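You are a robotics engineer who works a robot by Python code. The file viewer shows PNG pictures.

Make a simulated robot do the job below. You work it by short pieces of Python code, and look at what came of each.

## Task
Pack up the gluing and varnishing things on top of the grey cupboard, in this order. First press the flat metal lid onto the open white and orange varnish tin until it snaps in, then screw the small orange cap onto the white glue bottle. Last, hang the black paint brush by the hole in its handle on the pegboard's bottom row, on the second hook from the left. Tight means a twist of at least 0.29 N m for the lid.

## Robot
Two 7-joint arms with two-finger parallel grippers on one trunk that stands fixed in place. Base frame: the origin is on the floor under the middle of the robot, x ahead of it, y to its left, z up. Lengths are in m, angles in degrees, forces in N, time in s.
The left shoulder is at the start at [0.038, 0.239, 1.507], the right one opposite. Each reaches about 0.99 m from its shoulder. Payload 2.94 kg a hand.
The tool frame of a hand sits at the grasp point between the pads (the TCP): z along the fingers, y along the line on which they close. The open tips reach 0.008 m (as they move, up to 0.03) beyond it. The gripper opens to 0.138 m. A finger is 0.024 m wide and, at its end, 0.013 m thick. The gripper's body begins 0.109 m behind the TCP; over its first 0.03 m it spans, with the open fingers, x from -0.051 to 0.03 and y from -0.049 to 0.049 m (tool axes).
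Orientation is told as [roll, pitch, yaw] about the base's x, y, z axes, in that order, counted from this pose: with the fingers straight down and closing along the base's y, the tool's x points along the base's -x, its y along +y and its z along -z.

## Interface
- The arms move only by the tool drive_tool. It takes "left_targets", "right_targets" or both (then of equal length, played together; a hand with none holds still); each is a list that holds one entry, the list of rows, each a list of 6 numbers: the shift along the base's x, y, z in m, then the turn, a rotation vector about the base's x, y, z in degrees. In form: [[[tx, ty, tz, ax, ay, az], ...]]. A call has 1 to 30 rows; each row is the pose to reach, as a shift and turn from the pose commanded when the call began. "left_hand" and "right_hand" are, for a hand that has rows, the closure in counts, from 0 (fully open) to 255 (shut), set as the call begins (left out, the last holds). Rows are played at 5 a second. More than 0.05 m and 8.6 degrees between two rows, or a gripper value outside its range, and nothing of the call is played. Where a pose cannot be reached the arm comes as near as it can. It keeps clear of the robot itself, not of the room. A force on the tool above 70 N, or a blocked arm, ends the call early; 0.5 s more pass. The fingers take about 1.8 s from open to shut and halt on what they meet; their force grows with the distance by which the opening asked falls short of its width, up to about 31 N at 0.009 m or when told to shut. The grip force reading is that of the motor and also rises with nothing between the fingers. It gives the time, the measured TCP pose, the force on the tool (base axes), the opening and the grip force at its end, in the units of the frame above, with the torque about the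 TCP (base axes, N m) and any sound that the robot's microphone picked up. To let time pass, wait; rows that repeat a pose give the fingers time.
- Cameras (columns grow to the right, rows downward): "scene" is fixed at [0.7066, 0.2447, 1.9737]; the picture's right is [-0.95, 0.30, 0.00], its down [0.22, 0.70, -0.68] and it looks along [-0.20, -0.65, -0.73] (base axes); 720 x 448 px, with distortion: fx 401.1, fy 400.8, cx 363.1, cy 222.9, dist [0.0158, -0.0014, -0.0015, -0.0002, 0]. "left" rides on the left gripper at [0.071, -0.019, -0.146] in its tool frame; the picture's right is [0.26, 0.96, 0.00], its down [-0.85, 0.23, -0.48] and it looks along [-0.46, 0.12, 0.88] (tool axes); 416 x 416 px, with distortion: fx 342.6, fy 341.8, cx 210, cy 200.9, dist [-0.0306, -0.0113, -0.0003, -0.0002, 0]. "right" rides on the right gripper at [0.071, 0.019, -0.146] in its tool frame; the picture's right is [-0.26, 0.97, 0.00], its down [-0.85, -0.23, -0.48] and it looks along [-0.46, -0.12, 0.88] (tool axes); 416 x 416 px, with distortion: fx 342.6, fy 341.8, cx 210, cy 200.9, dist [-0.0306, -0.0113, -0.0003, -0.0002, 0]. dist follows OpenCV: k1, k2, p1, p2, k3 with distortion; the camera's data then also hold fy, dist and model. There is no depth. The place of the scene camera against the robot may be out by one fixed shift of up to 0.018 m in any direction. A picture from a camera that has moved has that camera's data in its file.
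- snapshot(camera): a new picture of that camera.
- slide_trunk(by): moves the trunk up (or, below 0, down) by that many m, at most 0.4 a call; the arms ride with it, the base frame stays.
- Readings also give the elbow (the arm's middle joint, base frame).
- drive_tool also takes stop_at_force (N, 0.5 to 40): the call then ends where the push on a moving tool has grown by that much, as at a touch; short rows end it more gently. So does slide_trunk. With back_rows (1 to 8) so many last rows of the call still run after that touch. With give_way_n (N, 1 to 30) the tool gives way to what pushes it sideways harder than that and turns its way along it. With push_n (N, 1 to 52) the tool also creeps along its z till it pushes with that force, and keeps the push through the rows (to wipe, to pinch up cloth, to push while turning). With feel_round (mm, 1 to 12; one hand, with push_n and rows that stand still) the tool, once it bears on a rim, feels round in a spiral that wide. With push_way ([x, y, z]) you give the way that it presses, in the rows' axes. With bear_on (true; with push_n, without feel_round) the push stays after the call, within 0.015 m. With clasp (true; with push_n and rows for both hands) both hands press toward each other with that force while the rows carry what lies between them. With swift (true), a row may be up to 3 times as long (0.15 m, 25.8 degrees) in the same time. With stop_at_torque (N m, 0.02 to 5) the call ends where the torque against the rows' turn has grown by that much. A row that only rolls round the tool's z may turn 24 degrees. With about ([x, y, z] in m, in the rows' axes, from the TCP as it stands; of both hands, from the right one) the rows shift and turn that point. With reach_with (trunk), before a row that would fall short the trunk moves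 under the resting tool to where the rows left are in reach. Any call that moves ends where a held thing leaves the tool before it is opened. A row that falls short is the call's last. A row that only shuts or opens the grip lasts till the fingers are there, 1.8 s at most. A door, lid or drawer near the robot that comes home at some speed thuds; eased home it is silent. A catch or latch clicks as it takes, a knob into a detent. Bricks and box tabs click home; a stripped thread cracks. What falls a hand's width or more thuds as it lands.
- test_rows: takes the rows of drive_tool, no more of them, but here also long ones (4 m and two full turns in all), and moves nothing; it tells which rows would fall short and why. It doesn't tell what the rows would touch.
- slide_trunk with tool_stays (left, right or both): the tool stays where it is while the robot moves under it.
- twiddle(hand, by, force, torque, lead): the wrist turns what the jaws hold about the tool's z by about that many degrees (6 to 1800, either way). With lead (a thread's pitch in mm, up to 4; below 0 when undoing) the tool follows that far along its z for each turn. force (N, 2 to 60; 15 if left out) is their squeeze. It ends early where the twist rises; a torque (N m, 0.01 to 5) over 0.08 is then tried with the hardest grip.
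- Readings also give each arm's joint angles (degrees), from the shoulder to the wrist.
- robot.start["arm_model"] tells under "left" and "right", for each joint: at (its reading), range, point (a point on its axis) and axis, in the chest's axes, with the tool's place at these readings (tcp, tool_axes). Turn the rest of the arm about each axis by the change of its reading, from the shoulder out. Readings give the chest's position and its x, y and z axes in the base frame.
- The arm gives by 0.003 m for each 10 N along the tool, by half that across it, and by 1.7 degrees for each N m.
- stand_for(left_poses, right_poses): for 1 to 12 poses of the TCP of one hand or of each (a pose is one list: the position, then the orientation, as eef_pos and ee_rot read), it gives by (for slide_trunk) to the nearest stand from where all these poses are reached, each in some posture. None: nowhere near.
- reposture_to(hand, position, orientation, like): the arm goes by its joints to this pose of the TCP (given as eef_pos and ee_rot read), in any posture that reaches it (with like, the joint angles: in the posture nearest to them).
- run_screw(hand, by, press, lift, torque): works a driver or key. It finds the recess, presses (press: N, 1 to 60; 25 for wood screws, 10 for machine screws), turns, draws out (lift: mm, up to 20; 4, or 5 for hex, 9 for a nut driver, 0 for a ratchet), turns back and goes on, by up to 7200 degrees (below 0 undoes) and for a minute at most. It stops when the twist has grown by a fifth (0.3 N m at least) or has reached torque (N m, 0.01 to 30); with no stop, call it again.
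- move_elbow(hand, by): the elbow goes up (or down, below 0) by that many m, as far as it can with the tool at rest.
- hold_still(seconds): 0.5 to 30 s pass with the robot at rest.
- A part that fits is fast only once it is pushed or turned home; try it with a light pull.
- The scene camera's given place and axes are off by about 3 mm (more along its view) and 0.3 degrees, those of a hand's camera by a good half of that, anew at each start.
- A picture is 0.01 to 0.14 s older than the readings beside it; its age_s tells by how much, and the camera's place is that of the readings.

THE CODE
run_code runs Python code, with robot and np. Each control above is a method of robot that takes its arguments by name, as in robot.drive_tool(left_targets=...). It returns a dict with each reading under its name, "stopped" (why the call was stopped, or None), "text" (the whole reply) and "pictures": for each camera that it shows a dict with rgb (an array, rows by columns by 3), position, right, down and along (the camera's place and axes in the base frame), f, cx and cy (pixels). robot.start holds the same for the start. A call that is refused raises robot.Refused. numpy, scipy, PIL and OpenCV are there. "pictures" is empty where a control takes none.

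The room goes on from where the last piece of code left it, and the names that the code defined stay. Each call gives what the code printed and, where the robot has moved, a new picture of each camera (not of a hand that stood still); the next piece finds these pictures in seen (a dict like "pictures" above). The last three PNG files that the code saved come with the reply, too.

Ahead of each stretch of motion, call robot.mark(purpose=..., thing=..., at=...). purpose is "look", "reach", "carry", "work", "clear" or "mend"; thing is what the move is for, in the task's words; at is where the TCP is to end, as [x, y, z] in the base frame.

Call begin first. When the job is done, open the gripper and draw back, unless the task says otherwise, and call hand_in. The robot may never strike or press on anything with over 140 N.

Request:
begin()

```text
The code runs in /workdir/runs/start0.
time: 0.0
left_eef_pos: [0.4245, -0.0809, 1.5696]
left_ee_rot: [0.0, 0.0, 0.1]
left_wrist_force: [-0.2, 0.0, 0.0]
left_moment: [0.02, 0.0, -0.01]
left_grip_width: 0.1381
left_finger_force: 0.2
left_joint angles: [126.5, 35.1, -69.4, 89.8, 129.7, -99.8, 88.6]
left_elbow: [0.3255, 0.2567, 1.7465]
right_eef_pos: [0.1803, -0.6601, 1.532]
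right_ee_rot: [0.1, -0.1, 0.1]
right_wrist_force: [0.2, 0.1, 0.8]
right_moment: [0.04, 0.02, 0.01]
right_grip_width: 0.138
right_finger_force: 0.0
right_joint angles: [134.4, 36.9, 82.6, 105.7, 42.3, 86.4, 60.0]
right_elbow: [0.2759, -0.3189, 1.7847]
trunk travel left (down, up): [-0.644, 0.09]
chest position: [0.0007, -0.0007, 1.4734]
chest axes: [[1.0, -0.0002, -0.0021], [0.0002, 1.0, 0.0003], [0.0021, -0.0003, 1.0]]
at 0 s; pictures: scene, right, left
```

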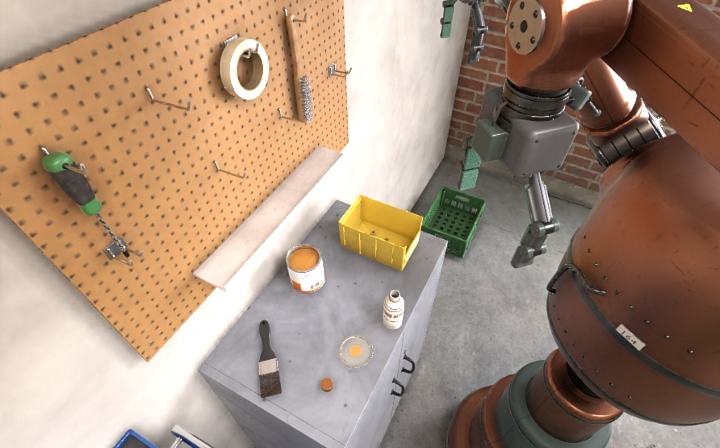

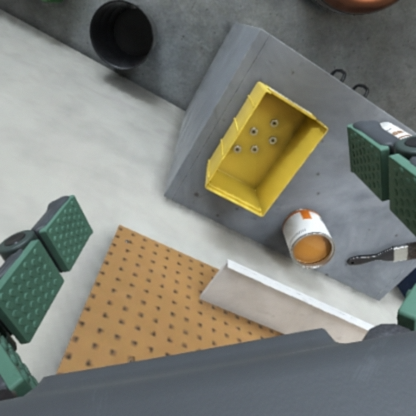

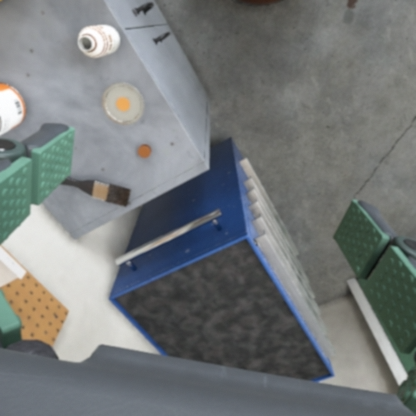

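```python
import numpy as np, cv2, json
from PIL import Image
S=robot.start
print(S.keys())
for k,v in S['pictures'].items():
    print(k,{a:(b if a!='rgb' else b.shape) for a,b in v.items()})
print(S['arm_model'])
def save(p,name,box=None,sc=2):
    im=p['rgb'] if isinstance(p,dict) else p
    if box: im=im[box[1]:box[3],box[0]:box[2]]
    im=cv2.resize(np.ascontiguousarray(im),None,fx=sc,fy=sc,interpolation=cv2.INTER_CUBIC)
    Image.fromarray(im).save(name)
P0=S['pictures']
save(P0['scene'],'a.png',(180,180,480,448),4)
save(P0['scene'],'b.png',(0,0,380,320),3)
save(P0['left'],'c.png',(0,0,240,240),4)
```

```text
dict_keys(['stopped', 'text', 'time', 'left_eef_pos', 'left_ee_rot', 'left_wrist_force', 'left_moment', 'left_grip_width', 'left_finger_force', 'left_joint angles', 'left_elbow', 'right_eef_pos', 'right_ee_rot', 'right_wrist_force', 'right_moment', 'right_grip_width', 'right_finger_force', 'right_joint angles', 'right_elbow', 'trunk travel left (down, up)', 'chest position', 'chest axes', 'pictures', 'arm_model'])
scene {'position': array([0.7066, 0.2447, 1.9737]), 'right': array([-0.9546,  0.298 ,  0.    ]), 'down': array([ 0.2187,  0.7007, -0.6792]), 'along': array([-0.2024, -0.6483, -0.734 ]), 'f': 401.1, 'cx': 363.1, 'cy': 222.9, 'fy': 400.8, 'dist': array([ 0.0158, -0.0014, -0.0015, -0.0002,  0.    ]), 'model': 'radial', 'age_s': 0.084, 'rgb': (448, 720, 3)}
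right {'position': array([ 0.1101, -0.6394,  1.6771]), 'right': array([ 0.261 ,  0.9654, -0.    ]), 'down': array([ 0.8491, -0.2296,  0.4757]), 'along': array([ 0.4592, -0.1243, -0.8796]), 'f': 342.6, 'cx': 210.0, 'cy': 200.9, 'fy': 341.8, 'dist': array([-0.0306, -0.0113, -0.0003, -0.0002,  0.    ]), 'model': 'radial', 'age_s': 0.034, 'rgb': (416, 416, 3)}
left {'position': array([ 0.3531, -0.0994,  1.7159]), 'right': array([-2.631e-01,  9.648e-01, -8.000e-04]), 'down': array([0.8486, 0.2318, 0.4755]), 'along': array([ 0.459 ,  0.1245, -0.8797]), 'f': 342.6, 'cx': 210.0, 'cy': 200.9, 'fy': 341.8, 'dist': array([-0.0306, -0.0113, -0.0003, -0.0002,  0.    ]), 'model': 'radial', 'age_s': 0.036, 'rgb': (416, 416, 3)}
{'left': {'at': [126.51, 35.13, -69.43, 89.85, 129.71, -99.84, 88.57], 'range': [[-66.0, 170.0], [-23.0, 147.0], [-147.0, 147.0], [2.0, 144.0], [-164.0, 164.0], [-115.0, 115.0], [-172.0, 172.0]], 'point': [[0.0197, 0.1754, 0.0001], [0.0372, 0.2391, 0.0334], [0.1231, 0.2534, 0.1043], [0.3242, 0.2555, 0.2753], [0.3512, 0.1507, 0.3144], [0.4225, -0.0791, 0.3551], [0.4226, -0.0791, 0.3001]], 'axis': [[0.0001, -0.9554, -0.2952], [-0.5951, -0.2373, 0.7678], [-0.7646, -0.1272, -0.6319], [0.6442, -0.1161, -0.756], [-0.0248, 0.9847, -0.1724], [-0.9997, -0.0257, -0.0027], [-0.0027, 0.0014, 1.0]], 'slides': [False, False, False, False, False, False, False], 'tcp': [0.4232, -0.0794, 0.0981], 'tool_axes': [[-1.0, -0.0006, -0.0027], [-0.0006, 1.0, -0.0014], [0.0027, -0.0014, -1.0]]}, 'right': {'at': [134.39, 36.93, 82.61, 105.69, 42.3, 86.44, 59.99], 'range': [[-66.0, 170.0], [-23.0, 147.0], [-147.0, 147.0], [2.0, 144.0], [-164.0, 164.0], [-115.0, 115.0], [-172.0, 172.0]], 'point': [[0.0197, -0.1745, 0.0002], [0.0353, -0.2374, 0.0357], [0.1108, -0.2518, 0.1176], [0.2766, -0.3149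, 0.3131], [0.2391, -0.4224, 0.3296], [0.1786, -0.6583, 0.3151], [0.1787, -0.6583, 0.2601]], 'axis': [[-0.0001, -0.9552, 0.2958], [0.6997, -0.2114, -0.6824], [0.6724, -0.1279, 0.7291], [0.6629, -0.3342, -0.67], [-0.4989, -0.8644, -0.0625], [0.866, -0.5, 0.0023], [0.0022, -0.0007, -1.0]], 'slides': [False, False, False, False, False, False, False], 'tcp': [0.1791, -0.6585, 0.0581], 'tool_axes': [[-1.0, -0.0002, -0.0022], [-0.0002, 1.0, -0.0007], [0.0022, -0.0007, -1.0]]}}
at 0 s; pictures: a.png, b.png, c.png
```

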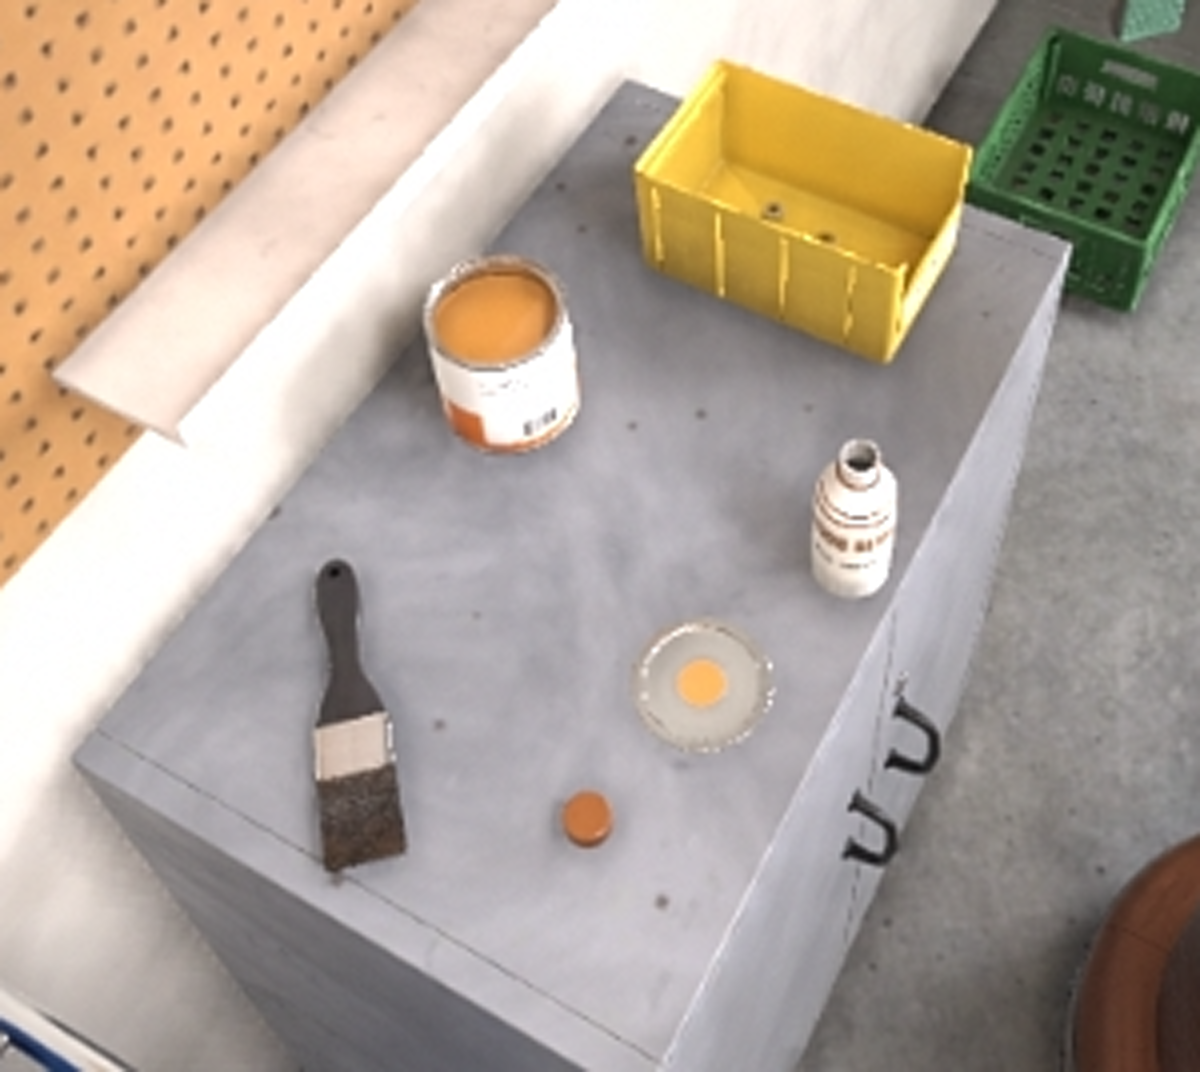

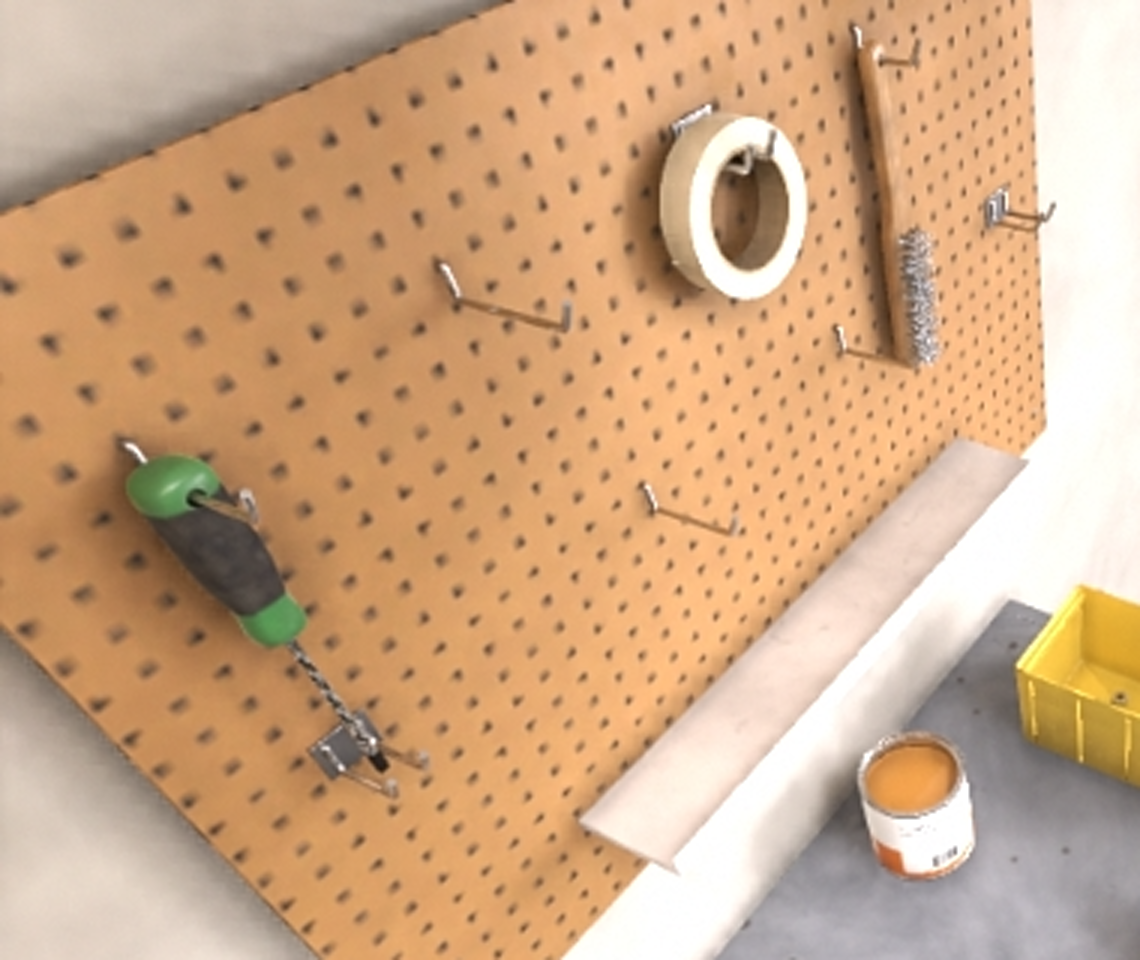

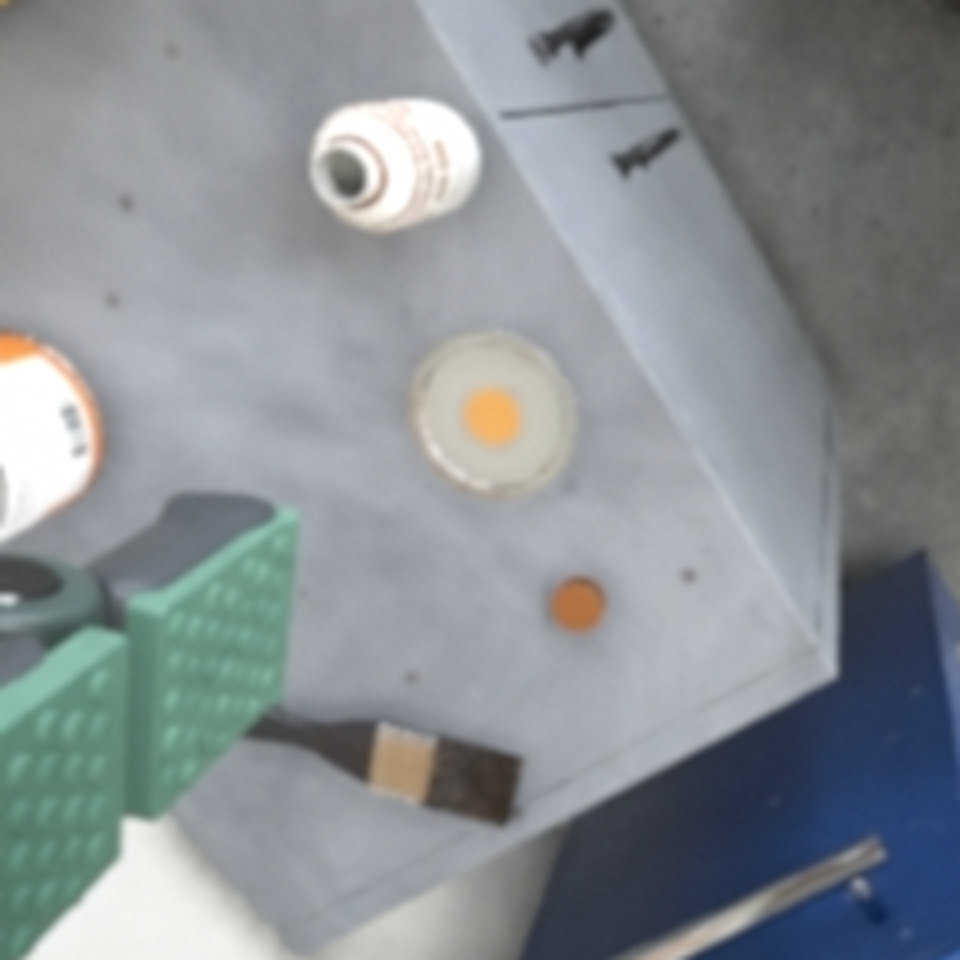

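```python
def K(p): return np.array([[p['f'],0,p['cx']],[0,p['fy'],p['cy']],[0,0,1.]])
def Rm(p): return np.array([p['right'],p['down'],p['along']]).T
def ray(p,uv):
    n=cv2.undistortPoints(np.array([[uv]],float),K(p),np.array(p['dist'],float))[0,0]
    d=Rm(p)@np.array([n[0],n[1],1.]); return np.array(p['position'],float),d/np.linalg.norm(d)
def proj(p,X):
    X=np.atleast_2d(np.array(X,float))
    Y=(X-p['position'])@np.linalg.inv(Rm(p)).T
    return cv2.projectPoints(Y,np.zeros(3),np.zeros(3),K(p),np.array(p['dist'],float))[0][:,0]
def tri(*obs):
    A=np.zeros((3,3));b=np.zeros(3);rs=[ray(p,uv) for p,uv in obs]
    for o,d in rs:
        M=np.eye(3)-np.outer(d,d);A+=M;b+=M@o
    X=np.linalg.solve(A,b)
    return X.round(4),[round(float(np.linalg.norm(np.cross(X-o,d))),4) for o,d in rs]
def onz(p,uv,z):
    o,d=ray(p,uv); return o+d*(z-o[2])/d[2]
def z4(u,v,box,sc): return (box[0]+(u+.5)/sc-.5,box[1]+(v+.5)/sc-.5)
sc,L,R=P0['scene'],P0['left'],P0['right']
A=lambda u,v:z4(u,v,(180,180),4); C=lambda u,v:z4(u,v,(0,0),4)
for n,a,c in [('lid',(702,683),(492,417)),('cap',(587,815),(576,605)),('mouth',(860,455),(342,171)),('spot1',(662,901),(688,576)),('spot2',(439,724),(411,678)),('spot3',(701,414),(126,203)),('spot4',(632,426),(112,300)),('corner',(663,1065),(820,648)),('corner2',(77,762),(297,955))]:
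    print(n,tri((sc,A(*a)),(L,C(*c))))
save(R,'a.png',(150,60,416,360),4)
```

```text
lid (array([ 0.5797, -0.2479,  0.8978]), [0.0043, 0.0043])
cap (array([ 0.6794, -0.1785,  0.9062]), [0.0041, 0.0041])
mouth (array([ 0.4476, -0.3041,  1.0446]), [0.0027, 0.0027])
spot1 (array([ 0.6464, -0.1152,  0.8948]), [0.0045, 0.0045])
spot2 (array([ 0.7618, -0.2748,  0.895 ]), [0.0038, 0.0038])
spot3 (array([ 0.515 , -0.4639,  0.8996]), [0.003, 0.003])
spot4 (array([ 0.5704, -0.4706,  0.8978]), [0.003, 0.003])
corner (array([ 0.6713, -0.0234,  0.895 ]), [0.0044, 0.0044])
corner2 (array([ 1.0043, -0.3279,  0.8906]), [0.0069, 0.0069])
at 0 s; pictures: a.png
```

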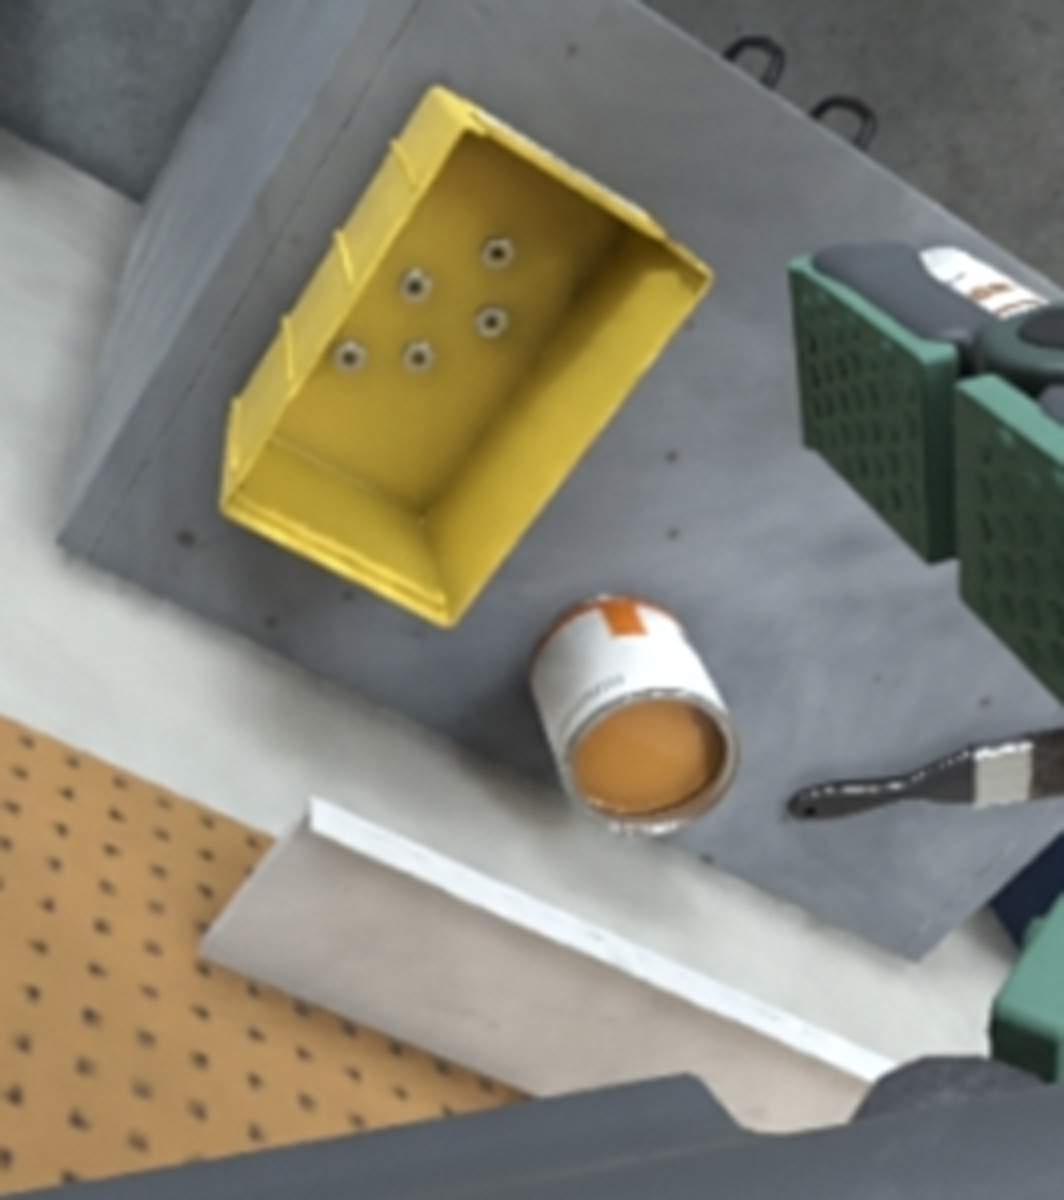

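```python
from scipy.optimize import least_squares
from scipy.spatial.transform import Rotation as Rot
D=lambda u,v:z4(u,v,(150,60),4)
pts={'lid':dict(s=A(702,683),l=C(492,417)),'cap':dict(s=A(587,815),l=C(576,605)),'mouth':dict(s=A(860,455),l=C(342,171)),
'spot1':dict(s=A(662,901),l=C(688,576)),'spot2':dict(s=A(439,724),l=C(411,678),r=D(985,702)),'spot3':dict(s=A(701,414),l=C(126,203),r=D(672,456)),
'spot4':dict(s=A(632,426),l=C(112,300),r=D(673,534)),'corner2':dict(s=A(77,762),l=C(297,955),r=D(917,962)),
'spot5':dict(s=A(630,140),r=D(185,538)),'spot6':dict(s=A(561,186),r=D(271,621)),'spot7':dict(s=A(582,229),r=D(347,595)),'spot8':dict(s=A(986,313),r=D(572,50)),
'hole':dict(s=A(336,572),r=D(809,808)),'tin':dict(s=A(497,312),r=D(652,760)),'shelfback':dict(s=z4(961,438,(0,0),3),r=D(200,950)),'corner3':dict(s=A(628,80),r=D(57,545))}
def shifted(p,d):
    q=dict(p);q['position']=np.array(p['position'])+d;return q
names=list(pts)
def res(x):
    cams=dict(s=shifted(sc,x[:3]),l=L,r=R);r=[]
    for i,n in enumerate(names):
        for c,uv in pts[n].items(): r+=list(proj(cams[c],x[3+3*i:6+3*i])[0]-uv)
    return np.array(r+list(x[:3]*20))
cams=dict(s=sc,l=L,r=R)
x0=np.concatenate([np.zeros(3)]+[tri(*[(cams[c],uv) for c,uv in pts[n].items()])[0] for n in names])
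o=least_squares(res,x0);print(o.x[:3],np.sqrt(np.mean(o.fun**2)))
for i,n in enumerate(names):print(n,o.x[3+3*i:6+3*i].round(4))
dS=o.x[:3].copy(); scs=shifted(sc,dS)
```

```text
[ 0.00279707 -0.00989332 -0.00755972] 0.38302049317993553
lid [ 0.5818 -0.2509  0.8983]
cap [ 0.6806 -0.1812  0.9088]
mouth [ 0.45   -0.3079  1.0411]
spot1 [ 0.6477 -0.1181  0.8982]
spot2 [ 0.7632 -0.2785  0.8919]
spot3 [ 0.5169 -0.4699  0.8919]
spot4 [ 0.5725 -0.4758  0.8918]
corner2 [ 1.0043 -0.3308  0.8904]
spot5 [ 0.4919 -0.7809  0.8921]
spot6 [ 0.5665 -0.743   0.8927]
spot7 [ 0.5607 -0.6894  0.8912]
spot8 [ 0.2585 -0.4941  0.8949]
hole [ 0.8126 -0.4089  0.9034]
tin [ 0.657  -0.5296  1.0049]
shelfback [ 0.5338 -0.7733  1.22  ]
corner3 [ 0.4744 -0.8615  0.892 ]
at 0 s; pictures: none, as the robot has not moved
```

```python
nW=np.array([1,-1,0])/2**.5; lW=np.array([1,1,0])/2**.5
def W(X): X=np.array(X); return np.array([X@nW,X@lW,X[2]]).round(4)
def fromW(n,l,z): return nW*n+lW*l+np.array([0,0,z])
def onplane(p,uv,n,c):
    o,d=ray(p,uv); return o+d*(c-o@n)/(d@n)
B=lambda u,v:z4(u,v,(0,0),3)
for n,uv in [('t1',(125,443)),('t2top',(441,264)),('t2',(458,298)),('t3',(692,120)),('t4',(855,30)),('b1',(338,752)),('b2top',(646,486)),('b2',(655,509)),('b3',(843,348)),('b4',(996,210)),('shelfL',(581,822)),('shelfR',(961,438)),('brd',(1046,430))]:
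    X=onplane(scs,B(*uv),nW,0.924);print(n,X.round(3),W(X))
print(W(onplane(scs,(148,361),nW,0.924)))
for uv in [(675,863),(1028,461)]: print(W(onz(scs,B(*uv),1.22)))
print('shelf front R',tri((scs,B(1028,461)),(R,D(311,800))),W(tri((scs,B(1028,461)),(R,D(315,832)))[0]))
for i,n in enumerate(names):print(n,W(o.x[3+3*i:6+3*i]))
save(sc,'a.png',(200,145,260,195),16)
save(sc,'b.png',(245,310,305,405),10)
save(sc,'c.png',(310,280,420,400),9)
```

```text
t1 [ 0.989 -0.317  1.635] [0.924  0.4752 1.6353]
t2top [ 0.863 -0.444  1.636] [0.924  0.2963 1.6361]
t2 [ 0.862 -0.445  1.615] [0.924  0.2951 1.6154]
t3 [ 0.719 -0.588  1.637] [0.924  0.0927 1.6371]
t4 [ 0.593 -0.714  1.635] [ 0.924  -0.086   1.6352]
b1 [ 0.993 -0.314  1.421] [0.924  0.4801 1.4208]
b2top [ 0.808 -0.499  1.431] [0.924  0.2181 1.4307]
b2 [ 0.807 -0.5    1.409] [0.924  0.2173 1.4093]
b3 [ 0.644 -0.662  1.413] [ 0.924  -0.0129  1.4126]
b4 [ 0.468 -0.839  1.422] [ 0.924  -0.2625  1.4221]
shelfL [ 0.917 -0.39   1.219] [0.924  0.3732 1.2192]
shelfR [ 0.534 -0.773  1.22 ] [ 0.924  -0.1691  1.2201]
brd [ 0.411 -0.896  1.119] [ 0.924  -0.3428  1.1185]
[0.924  0.553  1.1176]
[0.8361 0.3693 1.22  ]
[ 0.8443 -0.168   1.22  ]
shelf front R (array([ 0.4742, -0.7103,  1.2171]), [0.0072, 0.0072]) [ 0.8393 -0.1617  1.2248]
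lid [0.5888 0.234  0.8983]
cap [0.6094 0.3532 0.9088]
mouth [0.5359 0.1004 1.0411]
spot1 [0.5415 0.3745 0.8982]
spot2 [0.7366 0.3427 0.8919]
spot3 [0.6978 0.0332 0.8919]
spot4 [0.7412 0.0684 0.8918]
corner2 [0.944  0.4762 0.8904]
spot5 [ 0.9    -0.2043  0.8921]
spot6 [ 0.9259 -0.1248  0.8927]
spot7 [ 0.884  -0.091   0.8912]
spot8 [ 0.5322 -0.1666  0.8949]
hole [0.8637 0.2854 0.9034]
tin [0.839  0.0901 1.0049]
shelfback [ 0.9243 -0.1694  1.22  ]
corner3 [ 0.9446 -0.2737  0.892 ]
at 0 s; pictures: a.png, b.png, c.png
```

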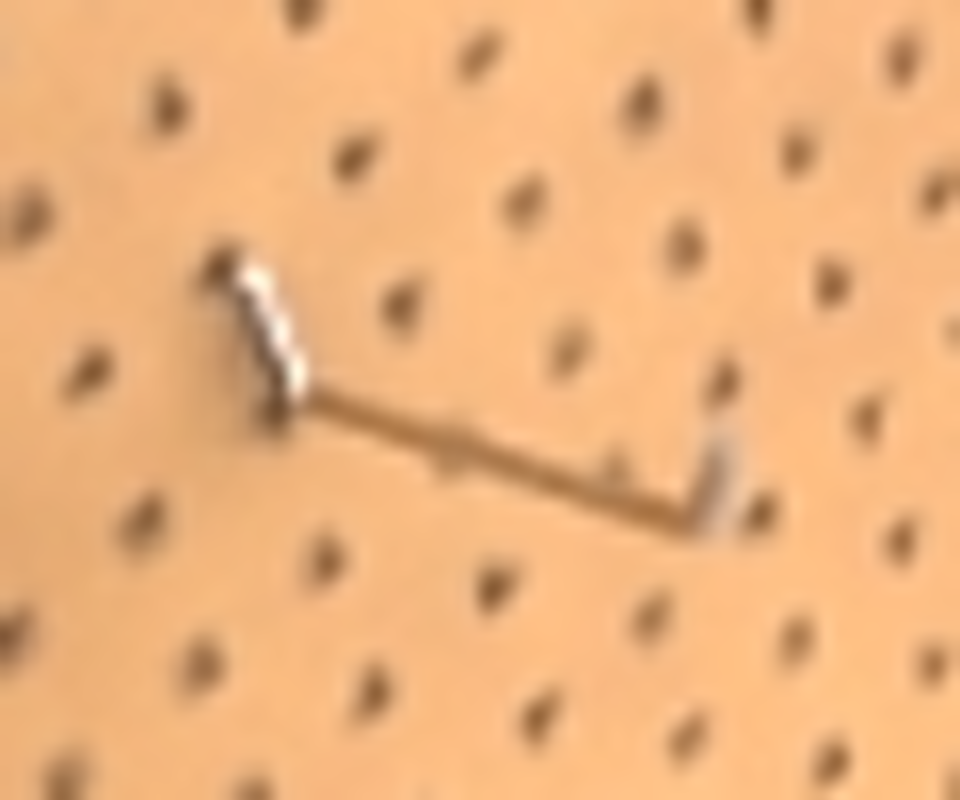

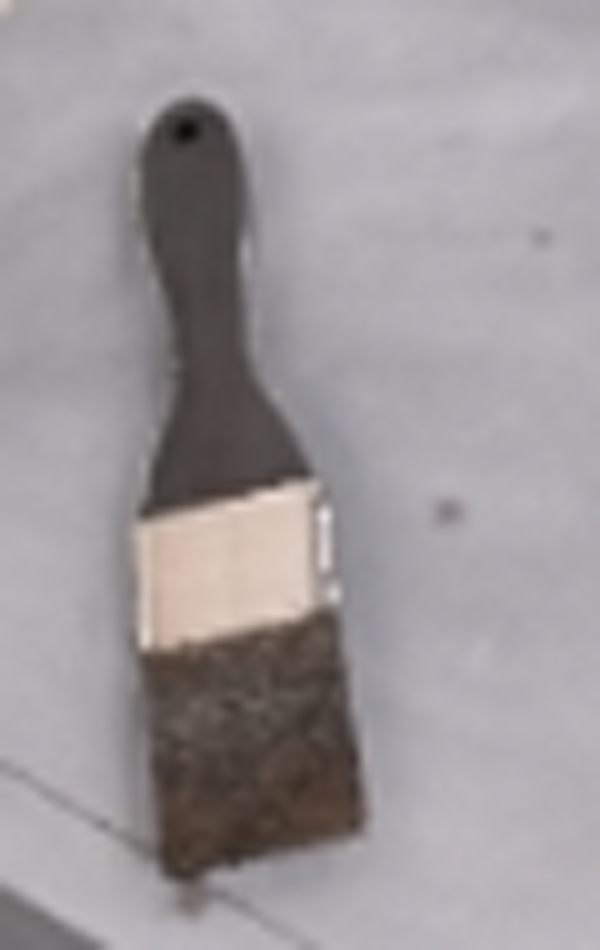

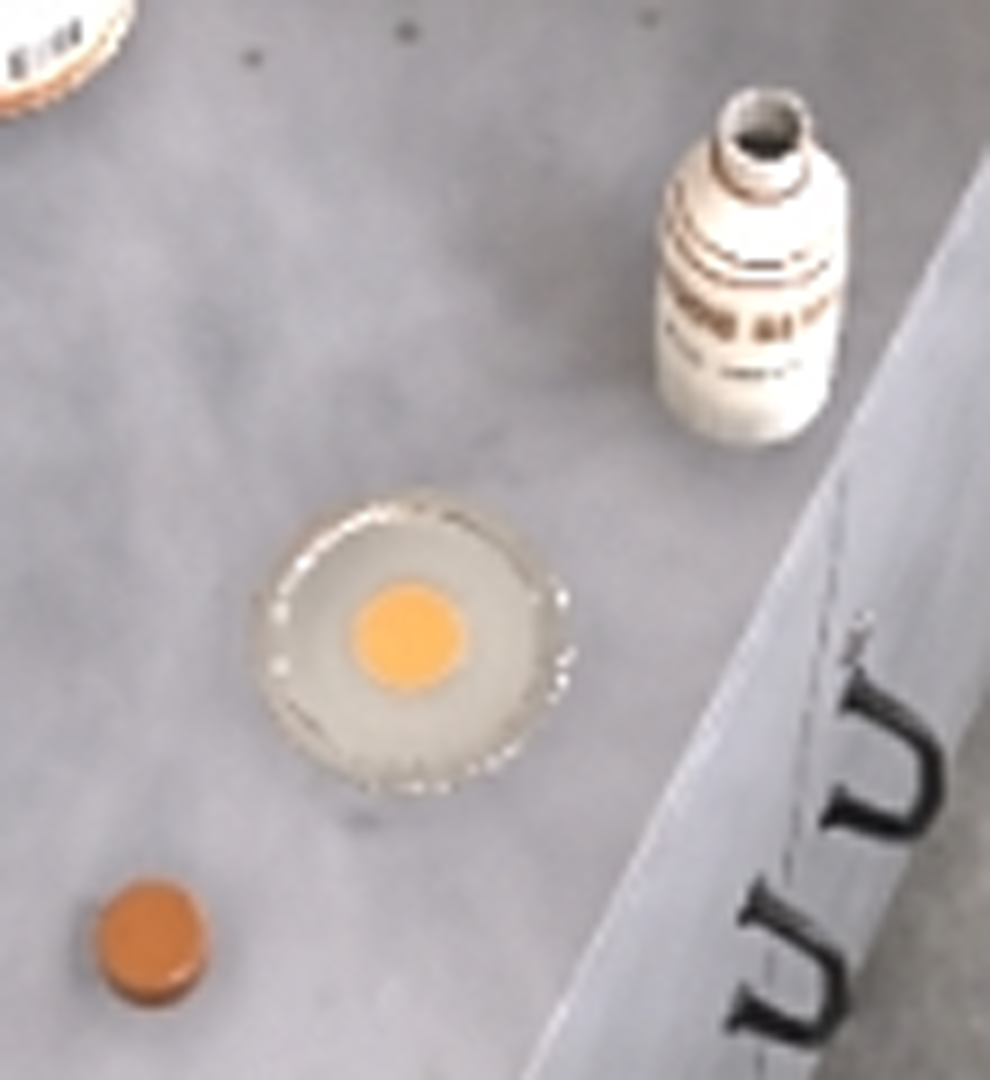

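```python
zt=0.892
E=lambda u,v:z4(u,v,(245,310),10); F=lambda u,v:z4(u,v,(310,280),9)
for n,uv,z in [('hole',(187,129),.9034),('tip',(190,97),.9034),('neckL',(177,350),.902),('neckR',(247,340),.902),('wideL',(140,185),.902),('wideR',(245,180),.902),('f1',(138,522),.906),('f2',(315,482),.906),('f3',(142,652),.906),('f4',(322,610),.906),('b1',(165,880),.9),('b2',(366,828),.9)]:
    X=onz(scs,E(*uv),z);print(n,X.round(4),W(X))
print('lid dia',np.linalg.norm(onz(scs,F(250,640),.899)-onz(scs,F(574,640),.899)))
print('cap dia',np.linalg.norm(onz(scs,F(96,935),.907)-onz(scs,F(208,935),.907)))
print('neck dia',np.linalg.norm(onz(scs,F(718,125),1.04)-onz(scs,F(812,125),1.04)))
print('bottle dia',np.linalg.norm(onz(scs,F(662,220),1.0)-onz(scs,F(850,220),1.0)))
print('tin dia',np.linalg.norm(onz(scs,A(425,312),1.005)-onz(scs,A(568,312),1.005)))
im=cv2.resize(sc['rgb'][0:300,420:720],None,fx=3.5,fy=3.5,interpolation=cv2.INTER_CUBIC)
t=np.array(S['left_eef_pos'])
for h,r in [(0,.005),(.109,.05),(.17,.045),(.202,.045),(.257,.06)]:
    c=[t+[r*np.cos(a),r*np.sin(a),h] for a in np.linspace(0,6.29,40)]
    uv=((proj(scs,c)-[420,0]+.5)*3.5).astype(np.int32);cv2.polylines(im,[uv],True,(0,255,255),1)
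Image.fromarray(im).save('a.png')
R0=np.diag([-1.,1,-1])
def rpy2R(r): return Rot.from_euler('xyz',r,degrees=True).as_matrix()@R0
def R2rpy(M): return Rot.from_matrix(M@R0.T).as_euler('xyz',degrees=True)
print(rpy2R([0,-25,-45]))
print(robot.stand_for(right_poses=[[.582,-.251,.91,0,-25,-45],[.657,-.53,1.02,0,-25,-45],[.68,-.18,.91,0,0,0],[.45,-.308,1.05,0,0,0],[.83,-.31,.91,0,0,-90],[.78,-.47,1.32,0,-89,-45]]))
print(robot.stand_for(left_poses=[[.68,-.18,.91,0,0,-30],[.45,-.308,1.05,0,0,-30]]))
```

```text
hole [ 0.8144 -0.4109  0.9034] [0.8665 0.2853 0.9034]
tip [ 0.8122 -0.4212  0.9034] [0.8721 0.2765 0.9034]
neckL [ 0.8266 -0.3432  0.902 ] [0.8272 0.3418 0.902 ]
neckR [ 0.8074 -0.3403  0.902 ] [0.8116 0.3302 0.902 ]
wideL [ 0.83   -0.3977  0.902 ] [0.8681 0.3057 0.902 ]
wideR [ 0.8007 -0.3902  0.902 ] [0.8421 0.2903 0.902 ]
f1 [ 0.8429 -0.2942  0.906 ] [0.804 0.388 0.906]
f2 [ 0.7953 -0.291   0.906 ] [0.7681 0.3565 0.906 ]
f3 [ 0.8464 -0.2579  0.906 ] [0.7809 0.4162 0.906 ]
f4 [ 0.799  -0.2549  0.906 ] [0.7452 0.3848 0.906 ]
b1 [ 0.8491 -0.1993  0.9   ] [0.7413 0.4595 0.9   ]
b2 [ 0.7976 -0.1968  0.9   ] [0.7032 0.4249 0.9   ]
lid dia 0.10070254390810512
cap dia 0.03261478528911336
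neck dia 0.028249711674783913
bottle dia 0.05772603876083143
tin dia 0.10793204516333034
[[-0.64085638  0.70710678  0.29883624]
 [ 0.64085638  0.70710678 -0.29883624]
 [-0.42261826  0.         -0.90630779]]
{'stopped': None, 'text': 'by: None', 'by': None, 'pictures': {}}
{'stopped': None, 'text': 'by: None', 'by': None, 'pictures': {}}
at 0 s; pictures: scene, a.png
```

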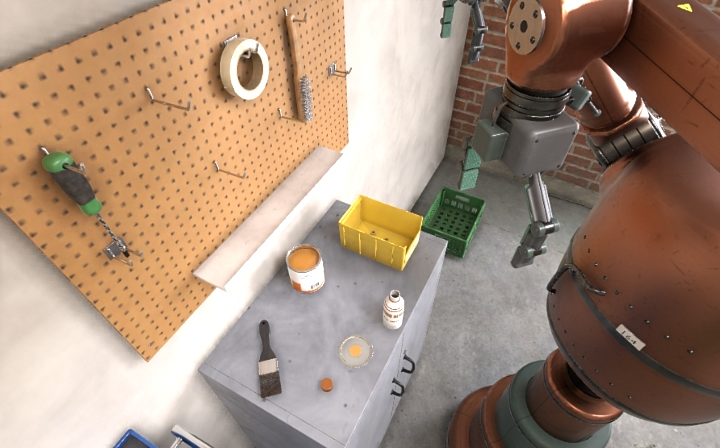

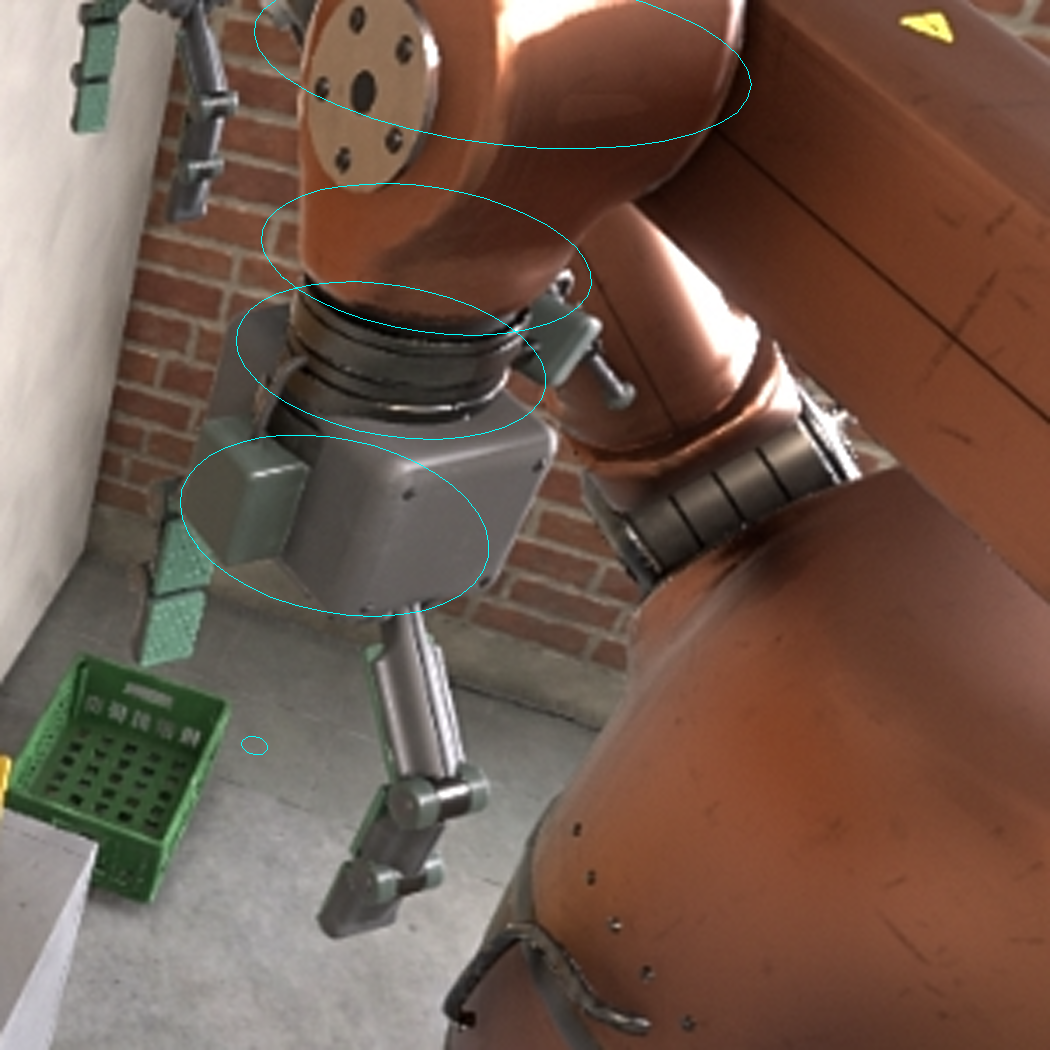

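```python
def sf(r=None,l=None):
    kw={}
    if r is not None: kw['right_poses']=[list(map(float,p)) for p in r]
    if l is not None: kw['left_poses']=[list(map(float,p)) for p in l]
    return robot.stand_for(**kw)['text']
for p in [[.582,-.251,.91,0,-25,-45],[.657,-.53,1.02,0,-25,-45],[.68,-.18,.91,0,0,0],[.45,-.308,1.05,0,0,0],[.817,-.34,.91,0,0,-90],[.817,-.34,.91,0,-25,-90],[.817,-.34,.91,0,25,-90],[.78,-.47,1.32,0,-89,-45]]:
    print(p,sf([p]),'| L',sf(None,[p]))
for p in [[.45,-.308,.96,0,-80,-70],[.45,-.308,.96,0,-60,-70],[.45,-.308,.96,0,-70,-90]]: print(p,sf(None,[p]))
```

```text
[0.582, -0.251, 0.91, 0, -25, -45] by: -0.1 | L by: -0.4
[0.657, -0.53, 1.02, 0, -25, -45] by: -0.2 | L by: None
[0.68, -0.18, 0.91, 0, 0, 0] by: -0.4 | L by: -0.6
[0.45, -0.308, 1.05, 0, 0, 0] by: 0.0 | L by: -0.2
[0.817, -0.34, 0.91, 0, 0, -90] by: -0.6 | L by: None
[0.817, -0.34, 0.91, 0, -25, -90] by: -0.6 | L by: None
[0.817, -0.34, 0.91, 0, 25, -90] by: None | L by: None
[0.78, -0.47, 1.32, 0, -89, -45] by: 0.0 | L by: None
[0.45, -0.308, 0.96, 0, -80, -70] by: -0.2
[0.45, -0.308, 0.96, 0, -60, -70] by: -0.1
[0.45, -0.308, 0.96, 0, -70, -90] by: -0.2
at 0 s; pictures: scene
```

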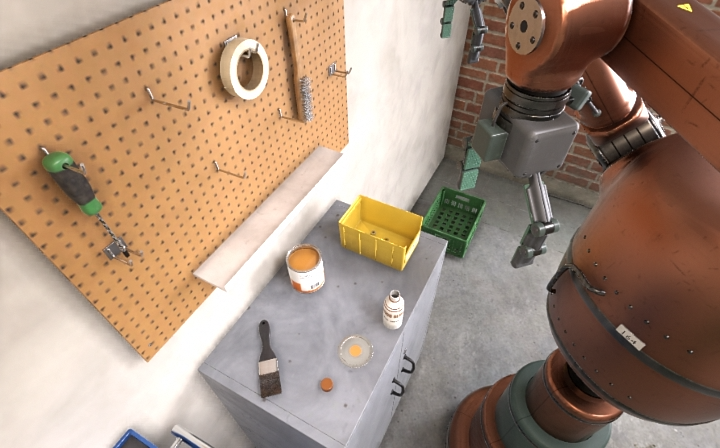

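```python
AM=S['arm_model']
def fk(h,q,chest=None):
    m=AM[h];P=np.array(m['point']);Ax=np.array(m['axis']);Rr=np.eye(3);t=np.zeros(3);pts=[]
    for i in range(7):
        pts.append(Rr@P[i]+t)
        r=Rot.from_rotvec(Ax[i]/np.linalg.norm(Ax[i])*np.radians(q[i]-m['at'][i])).as_matrix()
        t=t+Rr@(P[i]-r@P[i]);Rr=Rr@r
    tcp=Rr@np.array(m['tcp'])+t;Rt=Rr@np.array(m['tool_axes']).T
    cp,cR=chest if chest else chest_of(ST)
    return cp+cR@tcp,cR@Rt,np.array([cp+cR@p for p in pts])
def chest_of(s): return np.array(s['chest position']),np.array(s['chest axes']).T
ST=dict(S)
def ik(h,p,Rt,q0,chest=None,w=1e-4):
    rg=np.array(AM[h]['range']);q0=np.clip(q0,rg[:,0]+1.1,rg[:,1]-1.1)
    def f(q):
        a,b,_=fk(h,q,chest)
        return np.r_[a-p,0.3*Rot.from_matrix(b@Rt.T).as_rotvec(),w*(q-q0)*.1]
    o=least_squares(f,q0,bounds=(rg[:,0]+1,rg[:,1]-1));return o.x,np.linalg.norm(o.fun[:6])
print(fk('right',S['right_joint angles'])[0],fk('right',S['right_joint angles'])[2].round(3))
for p in [[.817,-.34,.91,0,0,-98],[.817,-.34,.91,0,0,82],[.817,-.34,.91,0,-10,-98],[.817,-.34,.91,0,-15,-98],[.817,-.34,.91,5,-10,-98],[.817,-.34,.91,10,-10,-98],[.817,-.34,.91,15,-10,-98],[.817,-.34,.91,20,-10,-98],[.821,-.275,.91,0,0,-94]]:
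    print(p,sf([p]))
for x in [.70,.74,.76,.78,.80,.82,.84,.86,.88]: print(x,sf([[x,-.34,.91,0,0,-94]]))
```

```text
[ 0.17979081 -0.6593156   1.53109208] [[ 0.02  -0.175  1.474]
 [ 0.036 -0.238  1.509]
 [ 0.112 -0.252  1.591]
 [ 0.278 -0.316  1.786]
 [ 0.24  -0.423  1.802]
 [ 0.18  -0.659  1.788]
 [ 0.18  -0.659  1.733]]
[0.817, -0.34, 0.91, 0, 0, -98] by: -0.6
[0.817, -0.34, 0.91, 0, 0, 82] by: -0.6
[0.817, -0.34, 0.91, 0, -10, -98] by: -0.6
[0.817, -0.34, 0.91, 0, -15, -98] by: -0.6
[0.817, -0.34, 0.91, 5, -10, -98] by: -0.6
[0.817, -0.34, 0.91, 10, -10, -98] by: -0.6
[0.817, -0.34, 0.91, 15, -10, -98] by: -0.6
[0.817, -0.34, 0.91, 20, -10, -98] by: -0.6
[0.821, -0.275, 0.91, 0, 0, -94] by: -0.6
0.7 by: -0.5
0.74 by: -0.6
0.76 by: -0.6
0.78 by: -0.6
0.8 by: -0.6
0.82 by: -0.6
0.84 by: None
0.86 by: None
0.88 by: None
at 0 s; pictures: scene
```

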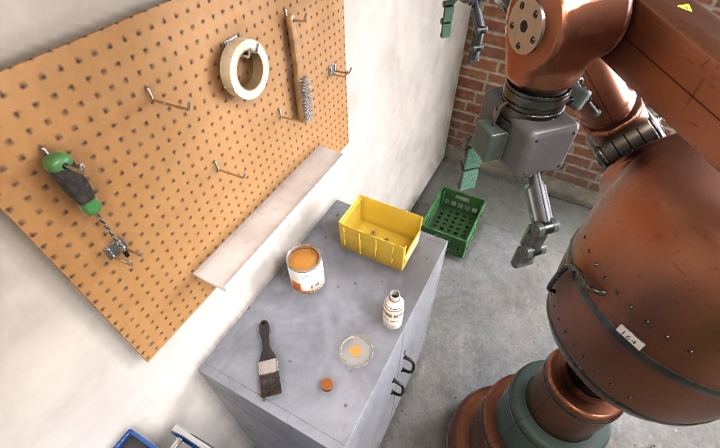

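```python
rp=[[.582,-.251,.90,0,-25,-45],[.657,-.53,1.02,0,-25,-45],[.68,-.18,.90,0,0,0],[.45,-.308,1.05,0,0,0]]
print(sf(rp,[[.45,-.308,.96,0,-70,-80]]))
print(sf(rp))
def pose(h,s=None):
    s=s or ST; return np.array(s[h+'_eef_pos']),rpy2R(s[h+'_ee_rot'])
def row(p0,R0_,p,Rt): return [float(x) for x in np.r_[np.array(p)-p0,Rot.from_matrix(Rt@R0_.T).as_rotvec(degrees=True)]]
def test(h,poses):
    p0,Q=pose(h); return robot.test_rows(**{h+'_targets':[[row(p0,Q,p,M) for p,M in poses]]})['text']
print(test('right',[([.55,-.28,1.1],rpy2R([0,-25,-45])),([.582,-.251,.90],rpy2R([0,-25,-45]))]))
print(test('right',[([.55,-.28,1.3],rpy2R([0,-25,-45])),([.582,-.251,1.2],rpy2R([0,-25,-45])),([.68,-.18,1.2],rpy2R([0,0,-45]))]))
print(test('right',[([.55,-.28,1.3],rpy2R([0,-25,-45])),([.7,-.34,1.25],rpy2R([0,0,-94])),([.74,-.34,1.25],rpy2R([0,0,-94])),([.78,-.34,1.25],rpy2R([0,0,-94]))]))
```

```text
by: -0.5
by: -0.5
right hand would fall short: row 1, 2 (row 1: the arm would meet the other arm; short by 0.291 m and 21.0 degrees; another posture of the arm reaches the last pose; with reach_with the robot looks for a place from which the rows are in reach)
right hand would fall short: row 1, 2, 3 (row 1: joint 2, 3 at its end (1 is at the shoulder); short by 0.025 m and 2.0 degrees; another posture of the arm reaches the last pose; with reach_with the robot looks for a place from which the rows are in reach)
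right hand would fall short: row 1, 2, 3, 4 (row 1: joint 2, 3 at its end (1 is at the shoulder); short by 0.025 m and 2.0 degrees; no clear posture reaches the last pose from here; it does with the tool turned by [-1.0, -15.0, 0.0] degrees about the base axes; with reach_with the robot looks for a place from which the rows are in reach)
at 0 s; pictures: scene
```

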